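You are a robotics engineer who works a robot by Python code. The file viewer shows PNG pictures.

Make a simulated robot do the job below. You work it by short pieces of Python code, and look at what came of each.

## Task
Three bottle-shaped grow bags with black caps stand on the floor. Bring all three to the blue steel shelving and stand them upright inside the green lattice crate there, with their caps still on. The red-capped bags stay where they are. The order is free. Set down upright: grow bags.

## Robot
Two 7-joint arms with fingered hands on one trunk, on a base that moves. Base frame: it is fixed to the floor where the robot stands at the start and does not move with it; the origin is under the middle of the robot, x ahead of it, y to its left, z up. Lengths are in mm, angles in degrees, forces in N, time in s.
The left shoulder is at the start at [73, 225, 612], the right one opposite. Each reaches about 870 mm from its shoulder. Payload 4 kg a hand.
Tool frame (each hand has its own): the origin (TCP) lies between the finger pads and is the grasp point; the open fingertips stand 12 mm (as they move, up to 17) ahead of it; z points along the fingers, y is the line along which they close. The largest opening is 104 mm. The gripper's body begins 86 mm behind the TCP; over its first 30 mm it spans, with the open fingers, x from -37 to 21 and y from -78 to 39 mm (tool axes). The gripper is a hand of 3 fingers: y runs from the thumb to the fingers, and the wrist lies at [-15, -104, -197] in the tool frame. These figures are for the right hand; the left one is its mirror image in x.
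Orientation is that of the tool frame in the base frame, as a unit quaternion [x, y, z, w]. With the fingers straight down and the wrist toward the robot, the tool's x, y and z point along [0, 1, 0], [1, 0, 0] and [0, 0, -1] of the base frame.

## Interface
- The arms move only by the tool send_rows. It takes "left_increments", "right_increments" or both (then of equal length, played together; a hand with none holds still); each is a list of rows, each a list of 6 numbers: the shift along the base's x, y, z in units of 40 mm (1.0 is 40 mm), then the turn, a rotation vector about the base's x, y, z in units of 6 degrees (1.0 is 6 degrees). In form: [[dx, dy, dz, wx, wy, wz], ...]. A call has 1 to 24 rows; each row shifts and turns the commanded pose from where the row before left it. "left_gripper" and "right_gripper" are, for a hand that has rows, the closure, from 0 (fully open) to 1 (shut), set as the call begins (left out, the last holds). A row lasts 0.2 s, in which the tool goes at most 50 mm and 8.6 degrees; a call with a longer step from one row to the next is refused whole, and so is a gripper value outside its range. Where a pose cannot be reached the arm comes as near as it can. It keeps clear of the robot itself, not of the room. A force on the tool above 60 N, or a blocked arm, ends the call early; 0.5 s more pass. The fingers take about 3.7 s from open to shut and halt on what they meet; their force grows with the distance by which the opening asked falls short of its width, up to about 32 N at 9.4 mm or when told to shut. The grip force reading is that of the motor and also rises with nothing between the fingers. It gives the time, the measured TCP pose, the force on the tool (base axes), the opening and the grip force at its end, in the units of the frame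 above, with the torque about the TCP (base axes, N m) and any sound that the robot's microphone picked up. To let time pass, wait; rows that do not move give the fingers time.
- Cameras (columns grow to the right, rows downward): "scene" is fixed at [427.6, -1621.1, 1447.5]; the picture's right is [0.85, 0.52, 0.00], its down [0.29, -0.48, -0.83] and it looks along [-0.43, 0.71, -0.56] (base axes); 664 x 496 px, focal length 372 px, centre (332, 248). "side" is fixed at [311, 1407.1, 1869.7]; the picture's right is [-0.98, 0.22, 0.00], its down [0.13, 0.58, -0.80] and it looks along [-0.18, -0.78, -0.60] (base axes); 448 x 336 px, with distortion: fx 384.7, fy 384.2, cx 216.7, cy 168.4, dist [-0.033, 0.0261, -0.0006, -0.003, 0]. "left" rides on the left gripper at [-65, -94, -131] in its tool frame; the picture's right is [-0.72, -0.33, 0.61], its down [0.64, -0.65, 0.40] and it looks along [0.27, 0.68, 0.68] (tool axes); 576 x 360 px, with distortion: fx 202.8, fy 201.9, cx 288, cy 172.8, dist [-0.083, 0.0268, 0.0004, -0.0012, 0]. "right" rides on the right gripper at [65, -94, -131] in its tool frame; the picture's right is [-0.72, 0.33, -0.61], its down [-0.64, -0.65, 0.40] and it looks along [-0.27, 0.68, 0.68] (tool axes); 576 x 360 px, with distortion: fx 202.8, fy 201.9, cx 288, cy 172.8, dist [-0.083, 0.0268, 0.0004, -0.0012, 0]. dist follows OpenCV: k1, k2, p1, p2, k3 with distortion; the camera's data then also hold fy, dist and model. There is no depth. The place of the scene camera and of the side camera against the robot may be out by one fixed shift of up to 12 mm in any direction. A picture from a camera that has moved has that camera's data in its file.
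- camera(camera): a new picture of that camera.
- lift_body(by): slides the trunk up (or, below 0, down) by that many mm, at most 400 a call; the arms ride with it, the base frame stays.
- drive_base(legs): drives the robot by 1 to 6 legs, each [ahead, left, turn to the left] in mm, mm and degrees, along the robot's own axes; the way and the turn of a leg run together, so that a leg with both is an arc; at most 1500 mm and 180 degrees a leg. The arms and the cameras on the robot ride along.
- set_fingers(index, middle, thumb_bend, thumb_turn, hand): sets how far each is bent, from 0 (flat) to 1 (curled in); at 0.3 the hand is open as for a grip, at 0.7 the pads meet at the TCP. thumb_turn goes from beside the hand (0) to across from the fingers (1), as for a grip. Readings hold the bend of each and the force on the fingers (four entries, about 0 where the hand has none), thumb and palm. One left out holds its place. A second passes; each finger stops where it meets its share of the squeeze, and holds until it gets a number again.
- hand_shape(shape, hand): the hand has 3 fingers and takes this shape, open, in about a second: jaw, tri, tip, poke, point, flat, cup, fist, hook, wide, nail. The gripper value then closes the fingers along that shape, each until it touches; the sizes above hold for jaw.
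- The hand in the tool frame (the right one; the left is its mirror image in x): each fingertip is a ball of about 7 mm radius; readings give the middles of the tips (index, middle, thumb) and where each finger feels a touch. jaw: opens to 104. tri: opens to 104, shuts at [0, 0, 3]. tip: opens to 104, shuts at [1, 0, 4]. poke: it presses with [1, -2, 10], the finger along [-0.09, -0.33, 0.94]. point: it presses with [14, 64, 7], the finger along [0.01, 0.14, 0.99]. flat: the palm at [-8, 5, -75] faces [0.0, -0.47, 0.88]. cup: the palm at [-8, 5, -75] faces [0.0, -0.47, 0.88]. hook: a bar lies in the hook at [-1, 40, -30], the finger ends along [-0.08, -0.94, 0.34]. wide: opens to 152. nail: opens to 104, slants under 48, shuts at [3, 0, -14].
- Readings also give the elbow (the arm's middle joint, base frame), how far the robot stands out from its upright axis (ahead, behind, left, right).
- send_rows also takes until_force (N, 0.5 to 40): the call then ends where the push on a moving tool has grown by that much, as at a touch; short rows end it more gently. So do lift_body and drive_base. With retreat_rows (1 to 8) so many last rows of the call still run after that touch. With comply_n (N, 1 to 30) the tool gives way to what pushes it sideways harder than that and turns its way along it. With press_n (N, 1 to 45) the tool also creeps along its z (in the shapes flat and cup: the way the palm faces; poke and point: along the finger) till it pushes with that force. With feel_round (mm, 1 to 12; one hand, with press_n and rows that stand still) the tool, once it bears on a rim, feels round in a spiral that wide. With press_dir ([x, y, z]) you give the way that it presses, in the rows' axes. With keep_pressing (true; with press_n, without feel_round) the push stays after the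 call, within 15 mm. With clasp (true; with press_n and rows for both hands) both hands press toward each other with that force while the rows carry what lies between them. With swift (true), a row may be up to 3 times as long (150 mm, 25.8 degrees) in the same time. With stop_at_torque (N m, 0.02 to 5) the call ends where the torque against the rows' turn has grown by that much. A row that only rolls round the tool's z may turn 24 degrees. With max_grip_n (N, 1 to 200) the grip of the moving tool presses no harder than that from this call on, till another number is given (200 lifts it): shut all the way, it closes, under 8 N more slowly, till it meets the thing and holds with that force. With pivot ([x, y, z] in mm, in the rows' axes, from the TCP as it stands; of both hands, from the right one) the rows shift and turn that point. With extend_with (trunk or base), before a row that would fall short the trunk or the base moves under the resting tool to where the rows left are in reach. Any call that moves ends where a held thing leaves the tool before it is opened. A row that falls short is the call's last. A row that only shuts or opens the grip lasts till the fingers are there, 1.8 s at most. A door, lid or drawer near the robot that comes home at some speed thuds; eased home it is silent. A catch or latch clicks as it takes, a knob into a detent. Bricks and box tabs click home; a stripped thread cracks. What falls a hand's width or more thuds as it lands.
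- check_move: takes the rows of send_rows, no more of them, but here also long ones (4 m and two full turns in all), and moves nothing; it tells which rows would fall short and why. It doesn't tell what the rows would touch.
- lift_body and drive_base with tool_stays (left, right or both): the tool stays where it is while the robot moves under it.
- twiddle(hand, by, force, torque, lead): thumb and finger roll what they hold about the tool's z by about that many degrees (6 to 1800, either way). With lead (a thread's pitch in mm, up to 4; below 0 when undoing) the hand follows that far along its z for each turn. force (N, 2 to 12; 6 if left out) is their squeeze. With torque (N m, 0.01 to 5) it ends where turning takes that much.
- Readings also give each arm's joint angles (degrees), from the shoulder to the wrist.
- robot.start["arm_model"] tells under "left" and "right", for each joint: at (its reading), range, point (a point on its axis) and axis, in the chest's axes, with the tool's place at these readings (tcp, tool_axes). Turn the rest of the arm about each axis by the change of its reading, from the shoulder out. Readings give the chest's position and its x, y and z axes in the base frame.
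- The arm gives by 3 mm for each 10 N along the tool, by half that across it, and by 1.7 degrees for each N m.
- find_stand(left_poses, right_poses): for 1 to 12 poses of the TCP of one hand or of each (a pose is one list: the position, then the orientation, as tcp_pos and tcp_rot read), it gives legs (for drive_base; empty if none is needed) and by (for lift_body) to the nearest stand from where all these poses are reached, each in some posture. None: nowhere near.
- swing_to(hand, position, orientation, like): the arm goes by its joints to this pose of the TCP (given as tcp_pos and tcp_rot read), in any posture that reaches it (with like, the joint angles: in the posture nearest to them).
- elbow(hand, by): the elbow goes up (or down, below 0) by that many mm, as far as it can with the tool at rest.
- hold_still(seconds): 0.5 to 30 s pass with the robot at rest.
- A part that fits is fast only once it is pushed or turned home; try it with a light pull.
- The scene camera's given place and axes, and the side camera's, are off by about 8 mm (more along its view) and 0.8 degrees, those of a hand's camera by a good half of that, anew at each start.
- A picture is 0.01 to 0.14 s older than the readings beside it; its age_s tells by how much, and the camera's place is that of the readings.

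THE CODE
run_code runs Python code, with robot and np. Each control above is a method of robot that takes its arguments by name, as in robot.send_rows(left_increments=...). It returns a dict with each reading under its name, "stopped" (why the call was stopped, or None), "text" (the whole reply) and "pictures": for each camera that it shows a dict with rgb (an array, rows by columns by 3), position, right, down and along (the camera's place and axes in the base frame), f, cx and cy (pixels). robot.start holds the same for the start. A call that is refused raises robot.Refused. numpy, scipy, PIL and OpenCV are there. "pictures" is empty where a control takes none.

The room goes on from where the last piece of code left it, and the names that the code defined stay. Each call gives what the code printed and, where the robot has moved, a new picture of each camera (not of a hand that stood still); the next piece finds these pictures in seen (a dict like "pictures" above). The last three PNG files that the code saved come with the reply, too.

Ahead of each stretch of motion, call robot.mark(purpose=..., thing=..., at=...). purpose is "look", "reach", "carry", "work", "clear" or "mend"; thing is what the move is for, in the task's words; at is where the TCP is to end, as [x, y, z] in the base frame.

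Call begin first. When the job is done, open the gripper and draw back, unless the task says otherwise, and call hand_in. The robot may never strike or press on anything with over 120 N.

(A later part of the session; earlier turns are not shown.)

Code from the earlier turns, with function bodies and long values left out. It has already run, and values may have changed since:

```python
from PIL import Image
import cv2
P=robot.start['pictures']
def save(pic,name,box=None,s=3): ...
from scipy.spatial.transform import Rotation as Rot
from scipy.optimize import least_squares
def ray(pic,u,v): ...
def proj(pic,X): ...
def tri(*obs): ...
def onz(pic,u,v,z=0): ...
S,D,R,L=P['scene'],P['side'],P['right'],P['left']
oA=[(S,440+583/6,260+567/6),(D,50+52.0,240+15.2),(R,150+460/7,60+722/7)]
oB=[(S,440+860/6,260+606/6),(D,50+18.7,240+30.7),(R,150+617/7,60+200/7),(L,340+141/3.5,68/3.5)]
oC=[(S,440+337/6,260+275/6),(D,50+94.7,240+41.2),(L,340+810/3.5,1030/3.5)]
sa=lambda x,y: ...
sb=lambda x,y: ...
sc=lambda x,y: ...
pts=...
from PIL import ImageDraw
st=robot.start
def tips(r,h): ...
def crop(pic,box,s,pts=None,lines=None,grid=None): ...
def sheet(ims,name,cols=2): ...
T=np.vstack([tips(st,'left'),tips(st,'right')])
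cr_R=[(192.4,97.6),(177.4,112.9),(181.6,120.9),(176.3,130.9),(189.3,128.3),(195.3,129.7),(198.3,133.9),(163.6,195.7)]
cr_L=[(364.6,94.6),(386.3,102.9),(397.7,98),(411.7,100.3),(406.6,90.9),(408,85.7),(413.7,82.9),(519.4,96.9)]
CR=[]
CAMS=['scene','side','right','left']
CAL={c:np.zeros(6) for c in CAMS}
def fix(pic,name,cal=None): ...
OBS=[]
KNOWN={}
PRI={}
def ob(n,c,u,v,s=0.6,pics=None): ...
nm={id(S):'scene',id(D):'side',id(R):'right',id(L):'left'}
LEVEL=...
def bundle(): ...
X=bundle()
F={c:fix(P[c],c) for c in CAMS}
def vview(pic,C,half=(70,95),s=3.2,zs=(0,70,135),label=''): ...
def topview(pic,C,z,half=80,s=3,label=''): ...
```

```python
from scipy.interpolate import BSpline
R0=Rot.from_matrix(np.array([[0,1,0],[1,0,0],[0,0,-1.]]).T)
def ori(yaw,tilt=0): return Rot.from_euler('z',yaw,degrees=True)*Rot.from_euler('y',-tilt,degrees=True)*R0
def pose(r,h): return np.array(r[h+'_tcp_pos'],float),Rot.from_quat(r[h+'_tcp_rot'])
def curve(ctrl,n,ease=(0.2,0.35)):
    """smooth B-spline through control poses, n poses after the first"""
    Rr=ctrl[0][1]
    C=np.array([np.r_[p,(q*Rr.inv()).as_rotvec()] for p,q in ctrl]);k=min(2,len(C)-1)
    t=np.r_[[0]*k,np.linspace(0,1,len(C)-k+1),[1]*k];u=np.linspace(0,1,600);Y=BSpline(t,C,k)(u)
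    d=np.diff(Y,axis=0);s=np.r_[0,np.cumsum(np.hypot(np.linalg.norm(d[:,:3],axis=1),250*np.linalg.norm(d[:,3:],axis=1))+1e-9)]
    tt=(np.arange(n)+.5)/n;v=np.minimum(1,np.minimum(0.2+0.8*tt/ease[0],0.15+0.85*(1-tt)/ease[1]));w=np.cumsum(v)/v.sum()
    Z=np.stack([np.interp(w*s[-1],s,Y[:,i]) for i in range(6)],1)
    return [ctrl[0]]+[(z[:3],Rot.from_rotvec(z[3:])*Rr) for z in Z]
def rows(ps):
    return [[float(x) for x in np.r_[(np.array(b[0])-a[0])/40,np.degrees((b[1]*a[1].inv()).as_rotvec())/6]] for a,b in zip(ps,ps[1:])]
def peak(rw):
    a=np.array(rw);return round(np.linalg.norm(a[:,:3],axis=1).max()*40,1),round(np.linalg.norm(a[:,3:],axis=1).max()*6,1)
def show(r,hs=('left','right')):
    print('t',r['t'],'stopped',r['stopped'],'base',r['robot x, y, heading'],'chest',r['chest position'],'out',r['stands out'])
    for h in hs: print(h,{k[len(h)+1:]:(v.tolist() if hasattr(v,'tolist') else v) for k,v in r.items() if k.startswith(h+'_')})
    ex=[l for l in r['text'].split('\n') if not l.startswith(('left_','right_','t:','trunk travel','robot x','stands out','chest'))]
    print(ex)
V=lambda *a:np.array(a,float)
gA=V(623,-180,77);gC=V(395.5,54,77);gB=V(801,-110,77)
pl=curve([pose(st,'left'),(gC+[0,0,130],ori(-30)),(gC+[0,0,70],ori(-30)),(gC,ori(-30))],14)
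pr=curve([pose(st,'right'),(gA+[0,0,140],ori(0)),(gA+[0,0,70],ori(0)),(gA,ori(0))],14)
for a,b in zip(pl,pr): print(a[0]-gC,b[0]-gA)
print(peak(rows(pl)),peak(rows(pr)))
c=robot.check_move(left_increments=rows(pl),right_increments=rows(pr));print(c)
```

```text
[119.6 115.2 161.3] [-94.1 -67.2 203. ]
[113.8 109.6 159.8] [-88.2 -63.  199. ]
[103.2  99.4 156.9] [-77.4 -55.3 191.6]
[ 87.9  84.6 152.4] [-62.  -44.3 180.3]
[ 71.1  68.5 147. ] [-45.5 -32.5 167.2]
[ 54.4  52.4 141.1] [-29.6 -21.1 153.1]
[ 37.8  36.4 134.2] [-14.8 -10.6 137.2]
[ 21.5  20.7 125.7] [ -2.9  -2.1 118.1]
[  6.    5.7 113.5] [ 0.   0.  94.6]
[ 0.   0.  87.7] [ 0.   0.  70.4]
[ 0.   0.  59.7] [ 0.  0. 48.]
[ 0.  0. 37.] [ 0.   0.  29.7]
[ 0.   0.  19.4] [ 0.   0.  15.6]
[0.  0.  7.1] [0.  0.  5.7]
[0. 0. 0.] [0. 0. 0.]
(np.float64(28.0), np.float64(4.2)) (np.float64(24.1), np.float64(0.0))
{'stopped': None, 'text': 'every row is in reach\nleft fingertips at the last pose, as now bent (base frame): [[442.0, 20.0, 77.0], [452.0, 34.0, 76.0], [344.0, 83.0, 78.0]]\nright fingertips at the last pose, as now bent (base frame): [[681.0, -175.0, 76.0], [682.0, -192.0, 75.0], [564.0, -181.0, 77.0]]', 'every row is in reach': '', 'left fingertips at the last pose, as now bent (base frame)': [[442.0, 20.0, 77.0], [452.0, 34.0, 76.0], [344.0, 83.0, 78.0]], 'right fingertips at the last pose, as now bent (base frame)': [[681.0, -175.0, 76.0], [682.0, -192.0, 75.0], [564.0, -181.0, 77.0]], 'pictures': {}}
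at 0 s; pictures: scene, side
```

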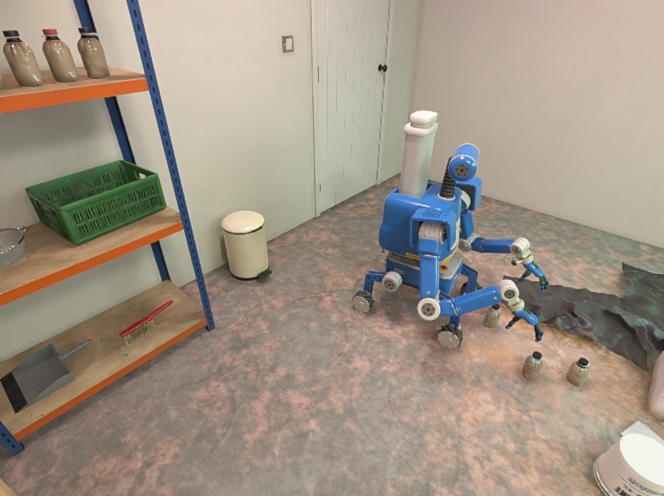

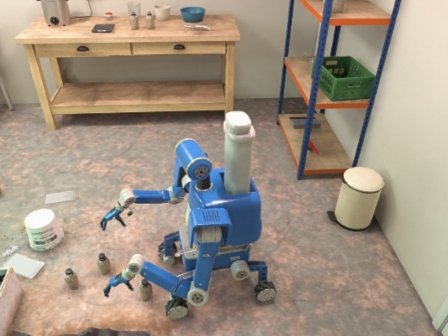

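```python
robot.mark(purpose='reach',thing='the two nearer black-capped grow bags',at=gA.tolist())
r=robot.send_rows(left_increments=rows(pl),right_increments=rows(pr),left_gripper=0,right_gripper=0)
show(r)
print(r['pictures'].keys())
def cam(c): 
    p=robot.camera(camera=c)['pictures'][c];return fix(p,c)
G={c:cam(c) for c in CAMS}
sheet([vview(G[c],gA,zs=(0,77,135),label=c) for c in ('scene','side','right')]+[vview(G[c],gC,zs=(0,77,135),label=c) for c in ('scene','side','left')],'a.png',3)
```

```text
t 4.6 stopped None base [-3.1, 2.5, 0.2] chest [0.3, -0.1, 611.2] out [700.0, 336.0, 427.0, 363.0]
left {'tcp_pos': [396.0, 53.8, 80.1], 'tcp_rot': [0.865, 0.501, 0.001, 0.0], 'wrist_force': [0.1, -0.2, -1.0], 'ft_torque': [-0.02, 0.04, 0.0], 'grip_width': 103.7, 'grip_force': 0.1, 'shape': 'jaw', 'bend': [0.3, 0.3, 0.3, 0.97], 'finger forces': [0.1, 0.0, 0.1, 0.0, 0.0, 0.0], 'fingertips': [[-5.5, 58.0, 3.0], [10.9, 59.2, 3.0], [0.1, -58.2, 1.7]], 'joint angles': [0.4, 27.0, -45.8, 108.0, 4.7, -53.5, 23.5], 'elbow': [95.4, 350.5, 315.5]}
right {'tcp_pos': [624.2, -179.6, 78.1], 'tcp_rot': [0.707, 0.707, 0.0, -0.001], 'wrist_force': [0.0, 0.4, -0.1], 'ft_torque': [0.0, 0.01, 0.0], 'grip_width': 103.7, 'grip_force': 0.0, 'shape': 'jaw', 'bend': [0.3, 0.3, 0.3, 0.97], 'finger forces': [0.0, 0.0, 0.0, 0.0, 0.0, 0.0], 'fingertips': [[5.7, 58.8, 2.8], [-10.8, 59.4, 3.8], [-0.1, -59.4, 2.3]], 'joint angles': [20.8, 15.4, -20.5, 71.0, 6.8, -50.9, 25.3], 'elbow': [214.7, -286.7, 330.5]}
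["left joints allow a turn about the tool's z of: [230.0, 0.0]", "right joints allow a turn about the tool's z of: [90.0, -80.0]"]
dict_keys([])
at 5 s; pictures: scene, right, left, side, a.png
```

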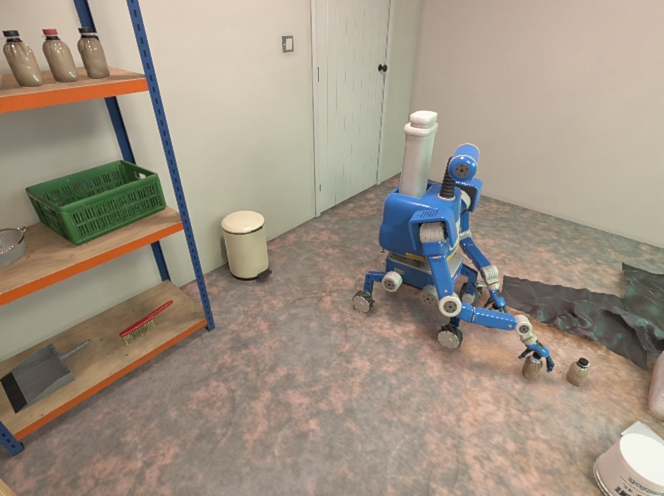

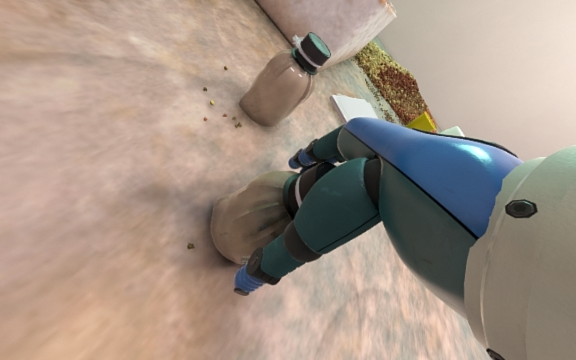

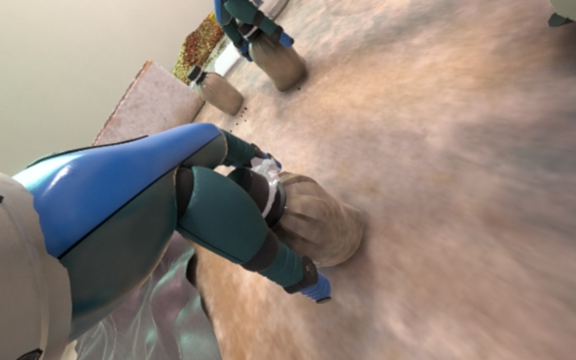

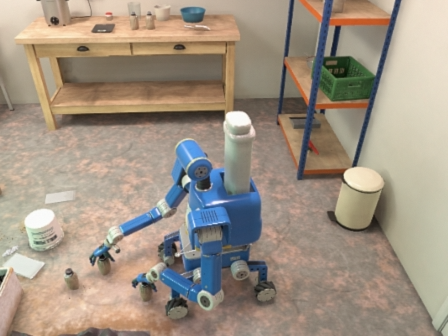

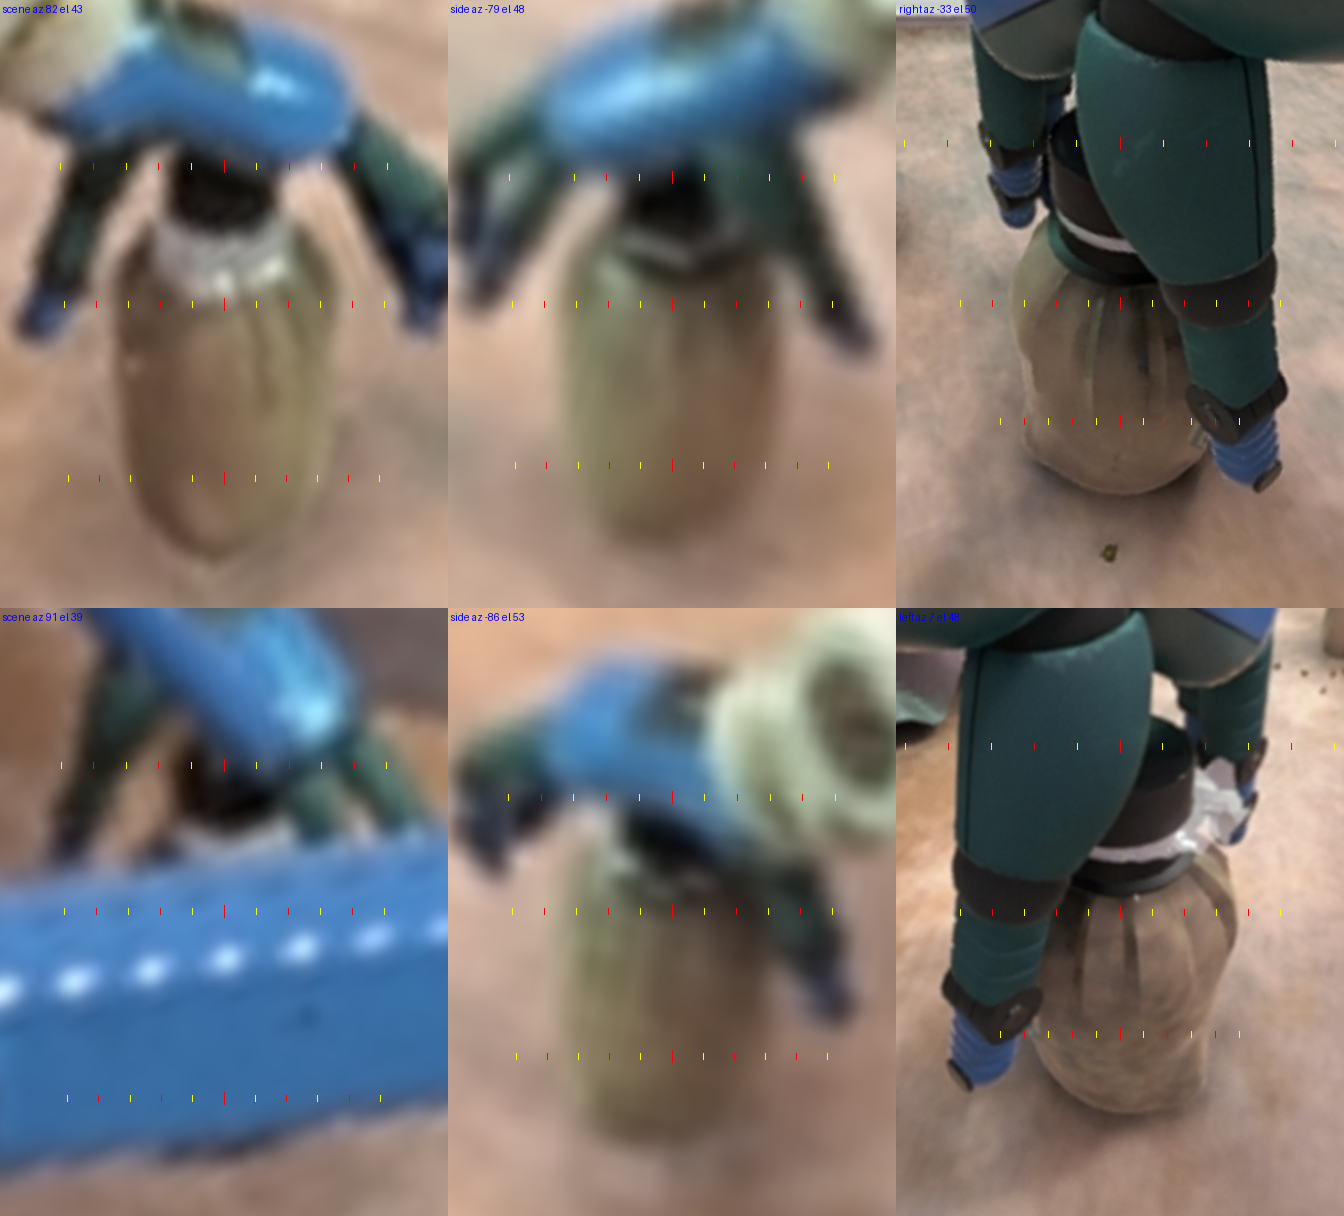

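```python
G1=G
Z=[0.]*6
r=robot.send_rows(left_increments=[Z],right_increments=[Z],left_gripper=1,right_gripper=1,max_grip_n=18)
show(r)
G={c:cam(c) for c in CAMS};G2=G;r_grip=r
sheet([vview(G[c],gA,zs=(0,77,135),label=c) for c in ('scene','side','right')]+[vview(G[c],gC,zs=(0,77,135),label=c) for c in ('scene','side','left')],'a.png',3)
```

```text
t 6.9 stopped None base [-3.1, 2.5, 0.2] chest [0.4, -0.1, 611.2] out [692.0, 336.0, 427.0, 363.0]
left {'tcp_pos': [396.1, 53.9, 80.0], 'tcp_rot': [0.865, 0.501, 0.001, 0.0], 'wrist_force': [-0.5, 0.6, -0.5], 'mean force': [-0.07, 0.06, 0.08], 'ft_torque': [-0.04, -0.02, -0.01], 'grip_width': 55.4, 'grip_force': 18.4, 'shape': 'jaw', 'bend': [0.48, 0.49, 0.49, 1.0], 'finger forces': [9.3, 3.7, 0.1, 0.1, 13.4, 0.1], 'fingertips': [[-5.5, 34.9, 3.9], [11.8, 35.0, 4.3], [-0.7, -36.0, 3.0]], 'touch': [[-6.9, 30.6, 3.5], [10.7, 30.4, 3.8], [-0.2, -31.3, 3.4]], 'joint angles': [0.4, 27.1, -45.8, 107.9, 4.7, -53.5, 23.5], 'elbow': [95.4, 350.5, 315.5]}
right {'tcp_pos': [624.1, -179.4, 77.7], 'tcp_rot': [0.707, 0.707, 0.0, -0.001], 'wrist_force': [0.1, 0.0, 0.4], 'mean force': [0.11, 0.04, -0.06], 'ft_torque': [0.01, 0.02, 0.0], 'grip_width': 58.5, 'grip_force': 18.1, 'shape': 'jaw', 'bend': [0.49, 0.49, 0.46, 1.0], 'finger forces': [9.0, 3.8, 0.1, 0.0, 12.7, 0.0], 'fingertips': [[6.2, 34.7, 4.4], [-10.5, 34.5, 4.4], [0.0, -39.0, 3.4]], 'touch': [[4.9, 29.9, 3.5], [-8.8, 30.7, 4.3], [0.1, -33.1, 3.1]], 'joint angles': [20.8, 15.4, -20.5, 71.0, 6.8, -50.9, 25.3], 'elbow': [214.7, -286.7, 330.5]}
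["left joints allow a turn about the tool's z of: [230.0, 0.0]", "right joints allow a turn about the tool's z of: [90.0, -80.0]"]
at 7 s; pictures: scene, right, left, side, a.png
```

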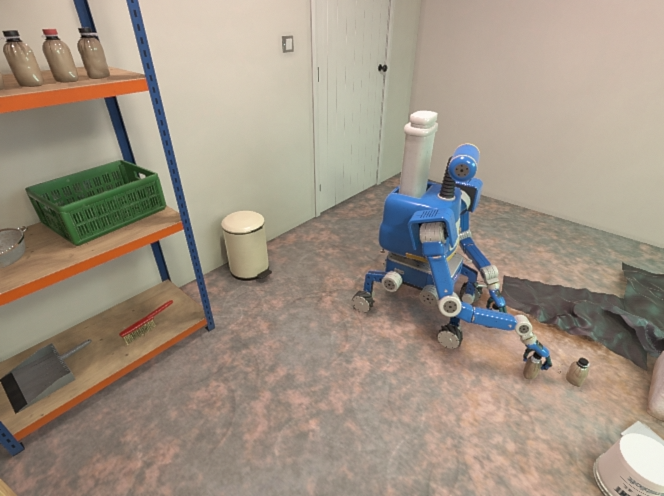

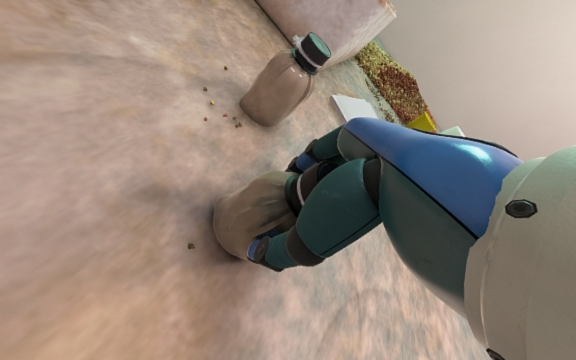

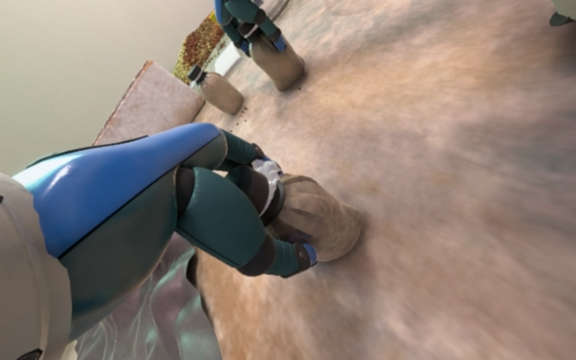

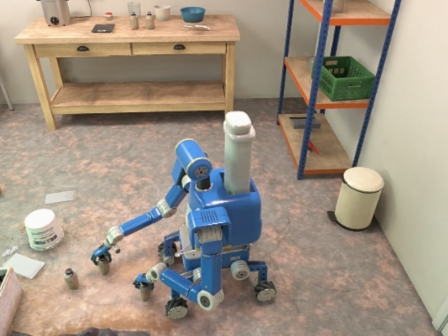

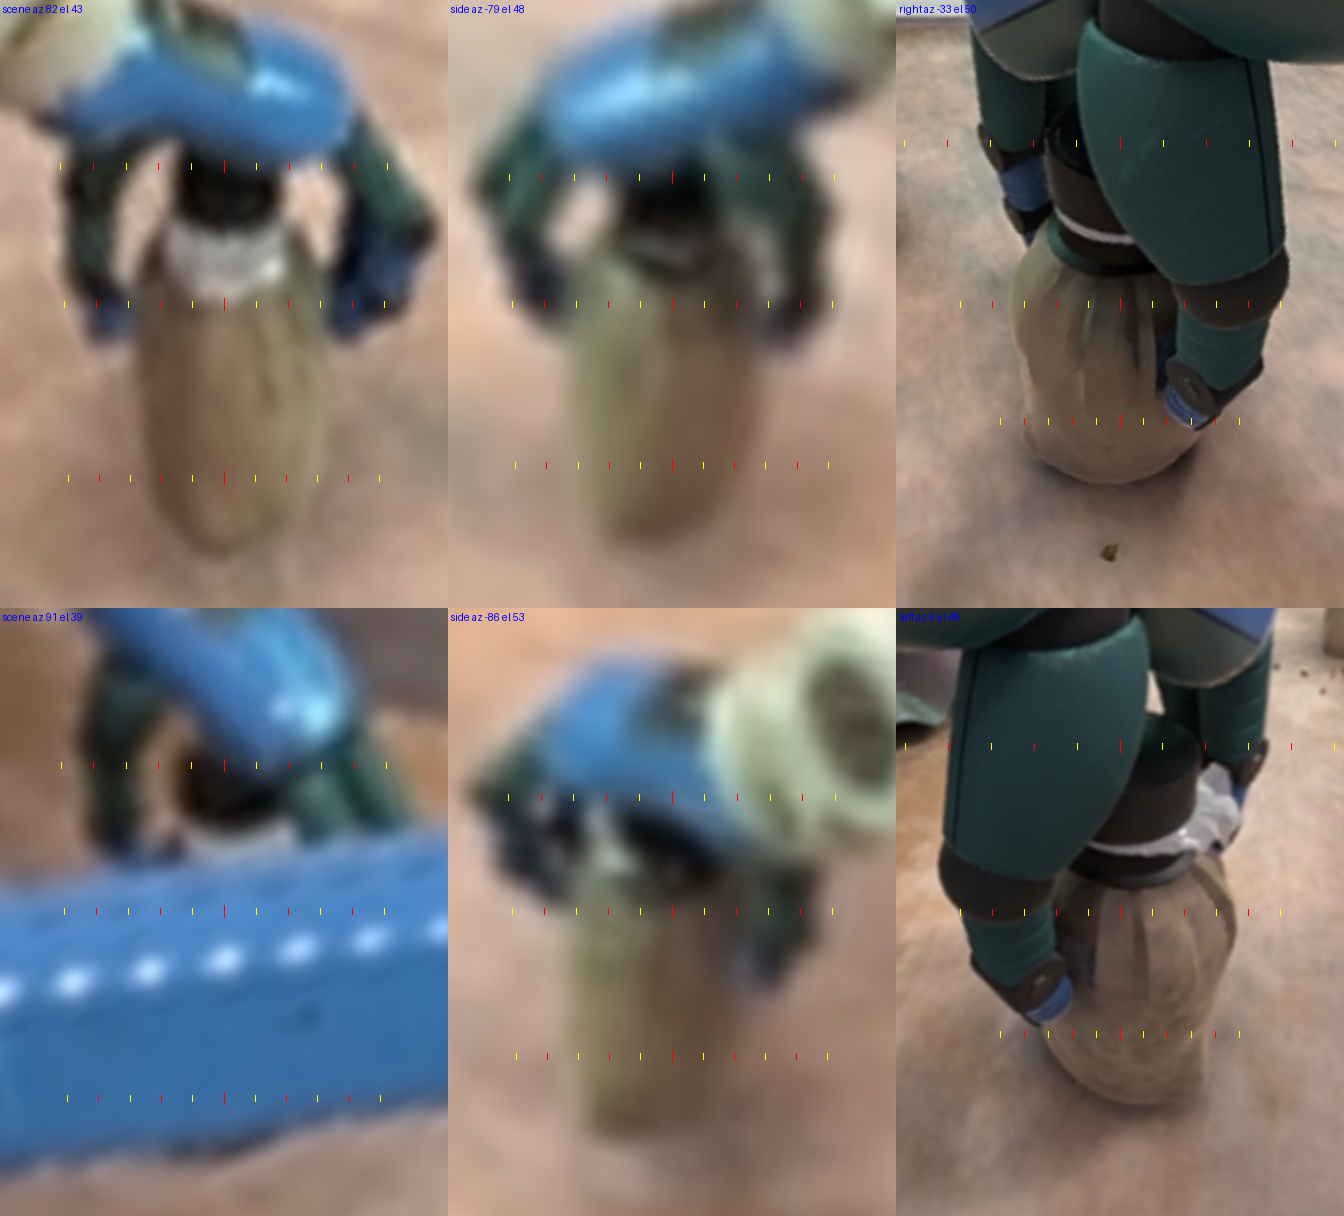

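```python
FS,FD=F['scene'],F['side']
# mid shelf front top edge
e=[onz(FS,0,140+1075/7,652),onz(FS,1270/7,140+570/7,652),onz(FD,270+103/7,405/7,652),onz(FD,270+690/7,718/7,652),onz(FD,270+320/7,730/7,652)]
print(np.array(e))
for z in (652,665):
    a,b=onz(FS,0,140+1075/7,z),onz(FS,1270/7,140+570/7,z);print(z,a,b,np.degrees(np.arctan2(*(a-b)[[1,0]])))
a,b=onz(FS,0,793/7,1179),onz(FS,1040/7,633/7,1179);print(a,b,np.degrees(np.arctan2(*(a-b)[[1,0]])))
print('feet',onz(FS,522/2.5,828/2.5),onz(FS,538/2.5,820/2.5),onz(FD,270+192/7,1258/7),onz(FD,270+227/7,1258/7),onz(FS,35/2.5,1139/2.5),onz(FS,61/2.5,1121/2.5),onz(FD,270+50/7,873/7))
ang=np.radians(170.5);es=V(np.cos(ang),np.sin(ang),0);et=V(-np.sin(ang),np.cos(ang),0);ez=V(0,0,1);O=V(-851,-748,0)
def W(s,t,z): return O+s*es+t*et+z*ez
def SH(p): p=np.array(p)-O;return np.stack([p@es,p@et,p@ez],-1)
for k in X:
    if 'crate' in k or 'shelf' in k: print(k,SH(X[k]))
def rect(s0,s1,t0,t1,z): return [W(s0,t0,z),W(s1,t0,z),W(s1,t1,z),W(s0,t1,z),W(s0,t0,z)]
ln=[rect(0,450,0,900,z) for z in (652,1179,1220)]+[[W(s,t,0),W(s,t,1400)] for s,t in((0,0),(0,35),(0,900),(450,0))]
sheet([crop(FS,(0,0,260,480),2.8,lines=ln),crop(FD,(270,0,410,190),7,lines=ln)],'a.png')
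```

```text
[[ -972.1 -1398.    652. ]
 [ -858.2  -768.6   652. ]
 [ -989.6 -1605.5   652. ]
 [-1254.1  -688.1   652. ]
 [ -881.8  -743.2   652. ]]
652 [ -972.1 -1398.    652. ] [-858.2 -768.6  652. ] -100.26505491301836
665 [ -949.3 -1401.6   665. ] [-837.2 -782.5  665. ] -100.26505491301835
[ -938.9 -1187.8  1179. ] [-866.7 -761.7 1179. ] -99.61705970816072
feet [-846.3 -778.9    0. ] [-834.9 -744.9    0. ] [-836.8 -744.6    0. ] [-875.2 -735.8    0. ] [ -989.  -1621.6     0. ] [ -985.8 -1587.4    -0. ] [ -976.7 -1583.2     0. ]
crate bot front far [104.4 396.2 665.3]
crate bot front near [142.8  15.9 664.9]
crate top back far [386.1 426.2 828.1]
crate top back near [431.   41.1 828.2]
crate top front far [ 99.8 395.2 828.6]
crate top front near [140.6  12.8 829. ]
mid shelf top corner [  0.5   8.8 652.1]
top shelf bottom corner [   6.9   13.6 1179.1]
top shelf top corner [   4.6   13.8 1219.8]
at 7 s; pictures: a.png
```

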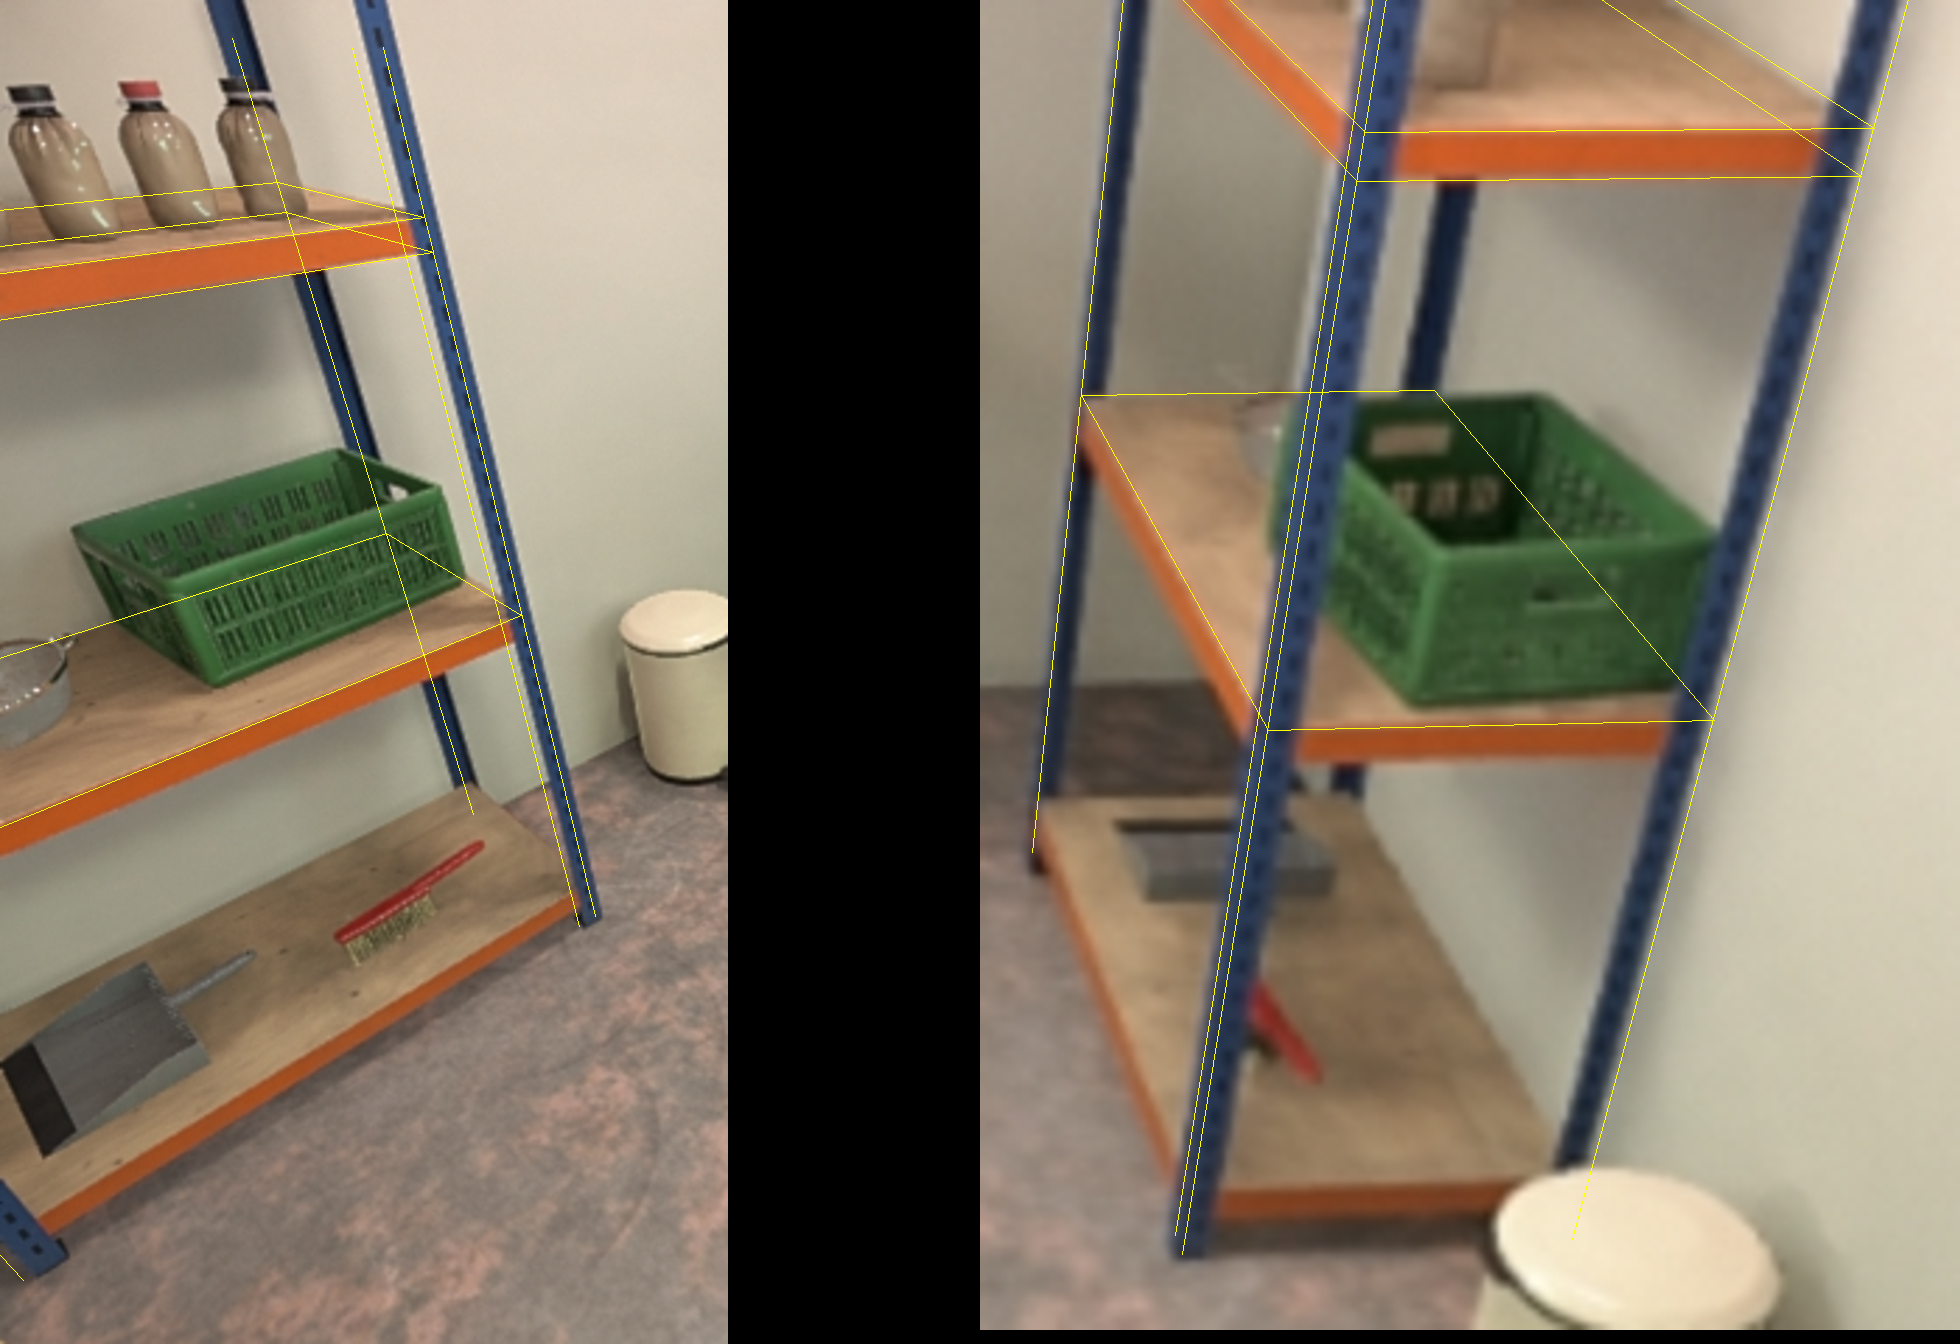

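```python
AM=st['arm_model']
def fk(h,q):
    m=AM[h];Rm=np.eye(3);tt=np.zeros(3);pp=[]
    for i in range(7):
        p=np.array(m['point'][i]);a=np.array(m['axis'][i]);pp.append(Rm@p+tt)
        Ri=Rot.from_rotvec(a/np.linalg.norm(a)*np.radians(q[i]-m['at'][i])).as_matrix()
        tt=Rm@(p-Ri@p)+tt;Rm=Rm@Ri
    return np.array(pp),Rm@np.array(m['tcp'])+tt,Rm@np.array(m['tool_axes']).T
for h in ('left','right'):
    pp,tc,_=fk(h,r[h+'_joint angles']);print(h,tc+r['chest position'],r[h+'_tcp_pos'],pp[3]+r['chest position'],pp[5]+r['chest position'])
# bench top corner
leg=onz(FD,182/3.5,452/3.5);print('bench leg',leg,SH(leg))
for z in (850,900,950): print(z,SH(onz(FD,840/3.5,120/3.5,z)),SH(onz(FD,52/3.5,133/3.5,z)), SH(onz(FS,0,480,z)),SH(onz(FS,16,495,z)))
def rz(a): a=np.radians(a);return np.array([[np.cos(a),-np.sin(a)],[np.sin(a),np.cos(a)]])
def leg_to(a,b):
    th=b[2]-a[2];d=rz(-a[2]-th/2)@(np.array(b[:2])-a[:2]);k=1/np.sinc(np.radians(th)/2/np.pi)
    return [float(d[0]*k),float(d[1]*k),float(th)]
def along(a,l,f):
    th=l[2]*f;return np.r_[np.array(a[:2])+rz(a[2]+th/2)@np.array(l[:2])*f*np.sinc(np.radians(th)/2/np.pi),a[2]+th]
def floormap(pic,way=None,hands=None,s=0.3):
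    x0,x1,y0,y1=-1400,1400,-2100,700
    w,hh=int((x1-x0)*s),int((y1-y0)*s);uu,vv=np.meshgrid(np.arange(w)/s+x0,y1-np.arange(hh)/s)
    Q=np.stack([uu.ravel(),vv.ravel(),0*uu.ravel()],1);m=(proj(pic,Q)-.5)
    m[(Q-pic['position'])@pic['along']<50]=-10
    m=m.reshape(hh,w,2).astype(np.float32)
    im=Image.fromarray(cv2.remap(pic['rgb'],m[...,0],m[...,1],cv2.INTER_LINEAR));d=ImageDraw.Draw(im)
    px=lambda p:((p[0]-x0)*s,(y1-p[1])*s)
    d.line([px(p) for p in rect(-12,450,0,885,0)],fill='cyan');d.line([px(p) for p in rect(-2200,-430,900,1500,0)],fill='cyan')
    for a,b in zip(way or [],(way or [])[1:]):
        l=leg_to(a,b);tr=[along(a,l,f) for f in np.linspace(0,1,20)]
        for c in ((320,260),(320,-260),(-310,260),(-310,-260)): d.line([px(q[:2]+rz(q[2])@c) for q in tr],fill='yellow')
        for c in hands or []: d.line([px(q[:2]+rz(q[2])@c) for q in tr],fill='red')
        d.line([px(q) for q in tr],fill='white');q=tr[-1]
        d.line([px(q[:2]+rz(q[2])@c) for c in ((320,260),(320,-260),(-310,-260),(-310,260),(320,260))],fill='lime')
    return im
HD=162.5
stand=np.r_[W(-430,430,0)[:2],HD-360];pre=np.r_[stand[:2]-rz(HD)@[260,40],HD-360]
way=[V(0,0,0),V(-150,-600,-98),pre,stand]
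print(way,[leg_to(a,b) for a,b in zip(way,way[1:])])
sheet([floormap(F[c],way,[(560,-230),(560,40),(150,420),(150,-450)]) for c in ('scene','side')],'a.png')
cc=np.mean([X[k] for k in LEVEL[0]],0);cu=(X['crate top front far']+X['crate top back far']-X['crate top front near']-X['crate top back near']);cu[2]=0;cu/=np.linalg.norm(cu);cd=V(cu[1],-cu[0],0)
def CRT(d,u,z): return V(cc[0],cc[1],z)+d*cd+u*cu
for u in (-85,105):
    p=CRT(-20,u,743);print(p,SH(p),rz(-HD)@(p[:2]-stand[:2]))
```

```text
left [395.5  54.7  82.1] [396.1, 53.9, 80.0] [ 93.1 351.5 317.6] [311.7 119.1 279.3]
right [ 624.  -180.4   81.5] [624.1, -179.4, 77.7] [ 216.9 -290.3  332. ] [ 519.2 -195.4  278.6]
bench leg [ 1115.6 -1973.3     0. ] [-2141.8   883.9     0. ]
850 [-397.4  900.2  850. ] [-2234.5   908.7   850. ] [-854.2  768.9  850. ] [-896.1  759.   850. ]
900 [-416.7  742.2  900. ] [-2163.5   750.2   900. ] [-900.1  758.7  900. ] [-938.6  749.6  900. ]
950 [-436.1  584.1  950. ] [-2092.6   591.8   950. ] [-946.1  748.5  950. ] [-981.   740.2  950. ]
[array([0., 0., 0.]), array([-150., -600.,  -98.]), array([ -237.9, -1283.1,  -197.5]), array([ -497.9, -1243.1,  -197.5])] [[401.61321955305095, -574.3360221547106, -98.0], [499.24411684327873, 603.909278402438, -99.5], [260.0, 39.99999999999987, 0.0]]
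[-1123.2  -836.4   743. ] [253.9 132.1 743. ] [ 718.7 -199.8]
[-1133.6 -1026.1   743. ] [232.9 321.  743. ] [671.6 -15.7]
at 7 s; pictures: a.png
```

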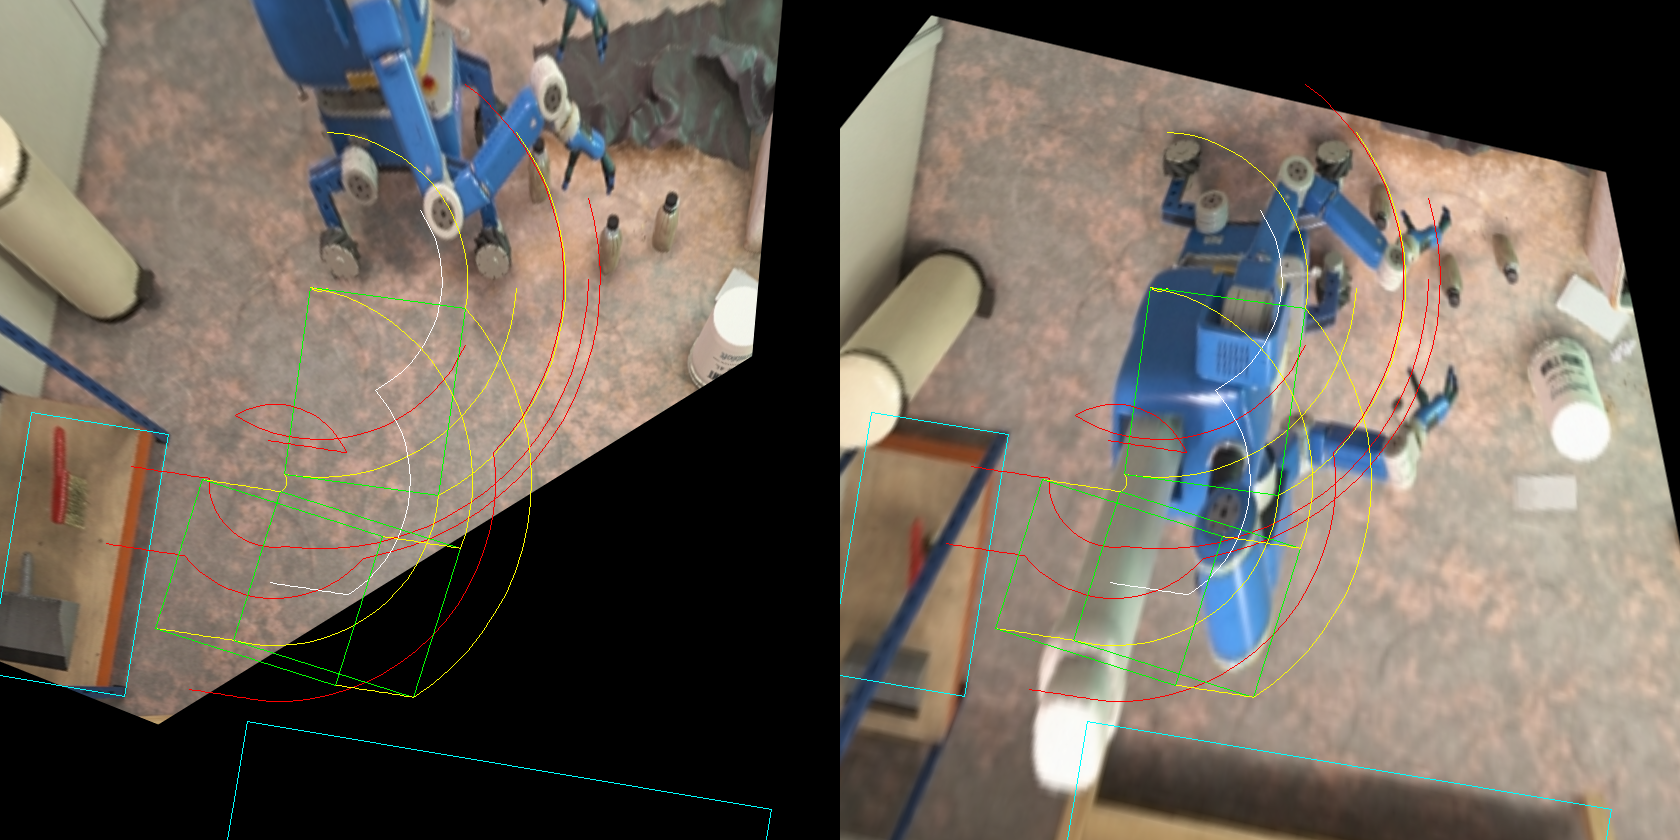

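```python
CMD={'left':(gC,ori(-30)),'right':(gA,ori(0))}
def go(paths,n,ease=(0.2,0.35),dry=False,**kw):
    ps={h:curve([CMD[h]]+c,n,ease) for h,c in paths.items()}
    rw={h+'_increments':rows(p) for h,p in ps.items()}
    c=robot.check_move(**rw);print({h:peak(x) for h,x in rw.items()},c['text'].split('\n')[0])
    if 'every row is in reach' not in c['text']: print(c['text']);return None
    if dry: return ps
    r=robot.send_rows(**rw,**kw)
    for h in ps: CMD[h]=ps[h][-1] if r['stopped'] is None else pose(r,h)
    show(r);return r
robot.mark(purpose='carry',thing='two black-capped grow bags',at=[490,-175,345])
r=go({'left':[(gC+[0,0,110],ori(-30)),(V(490,130,345),ori(-15))],'right':[(gA+[0,0,110],ori(0)),(V(490,-175,345),ori(5))]},14,ease=(0.35,0.3))
G={c:cam(c) for c in CAMS}
a,b=pose(r,'right')[0],pose(r,'left')[0]
sheet([vview(G[c],a,zs=(a[2]-78,a[2],a[2]+57),label=c) for c in ('scene','side','right')]+[vview(G[c],b,zs=(b[2]-80,b[2],b[2]+55),label=c) for c in ('scene','side','left')],'a.png',3)
HD=170.5
stand=np.r_[W(-425,365,0)[:2],HD-360];pre=np.r_[W(-670,300,0)[:2],HD-360]
way=[V(0,0,0),V(-230,-450,-88),pre,stand]
print(way,[leg_to(a,b) for a,b in zip(way,way[1:])])
sheet([floormap(G[c],way,[(560,-200),(560,140),(150,400),(150,-420)]) for c in ('scene','side')],'b.png')
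```

```text
{'left_increments': (np.float64(29.4), np.float64(1.9)), 'right_increments': (np.float64(29.7), np.float64(0.6))} every row is in reach
t 10.2 stopped None base [-3.1, 2.5, 0.2] chest [0.8, -0.1, 611.6] out [559.0, 336.0, 446.0, 423.0]
left {'tcp_pos': [490.6, 129.0, 347.7], 'tcp_rot': [0.794, 0.608, -0.001, 0.0], 'wrist_force': [0.6, 0.2, -2.2], 'ft_torque': [0.01, 0.0, 0.01], 'grip_width': 50.3, 'grip_force': 18.7, 'shape': 'jaw', 'bend': [0.51, 0.51, 0.51, 1.0], 'finger forces': [10.3, 5.3, 0.0, 0.0, 15.9, 0.0], 'fingertips': [[-5.5, 31.6, 4.2], [11.1, 31.7, 4.3], [0.3, -35.0, 3.0]], 'touch': [[-6.4, 27.9, 4.5], [11.1, 26.7, 3.4], [-0.5, -30.1, 2.7]], 'joint angles': [21.4, 31.0, -21.1, 129.7, 26.7, -97.2, 29.5], 'elbow': [219.5, 371.5, 363.3]}
right {'tcp_pos': [488.9, -174.3, 347.1], 'tcp_rot': [0.677, 0.736, 0.0, 0.001], 'wrist_force': [0.3, 0.5, -2.4], 'ft_torque': [0.01, 0.04, 0.0], 'grip_width': 50.2, 'grip_force': 18.4, 'shape': 'jaw', 'bend': [0.51, 0.52, 0.51, 1.0], 'finger forces': [11.0, 5.2, 0.0, 0.0, 16.4, 0.0], 'fingertips': [[5.8, 31.9, 4.1], [-11.3, 30.9, 3.3], [1.0, -35.2, 3.4]], 'touch': [[5.0, 27.0, 4.7], [-10.6, 26.2, 4.5], [1.3, -31.2, 3.5]], 'joint angles': [16.0, 25.7, -12.9, 131.5, 18.8, -102.0, 26.9], 'elbow': [188.7, -350.1, 340.5]}
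["left joints allow a turn about the tool's z of: [230.0, -30.0]", "right joints allow a turn about the tool's z of: [20.0, -230.0]"]
[array([0., 0., 0.]), array([-230., -450.,  -88.]), array([ -239.7, -1154.5,  -189.5]), array([ -492.1, -1178.1,  -189.5])] [[162.6722474787398, -534.4809072029648, -88.0], [539.6277755963719, 598.4953119545244, -101.5], [245.0, 64.99999999999989, 0.0]]
at 10 s; pictures: scene, right, left, side, a.png, b.png
```

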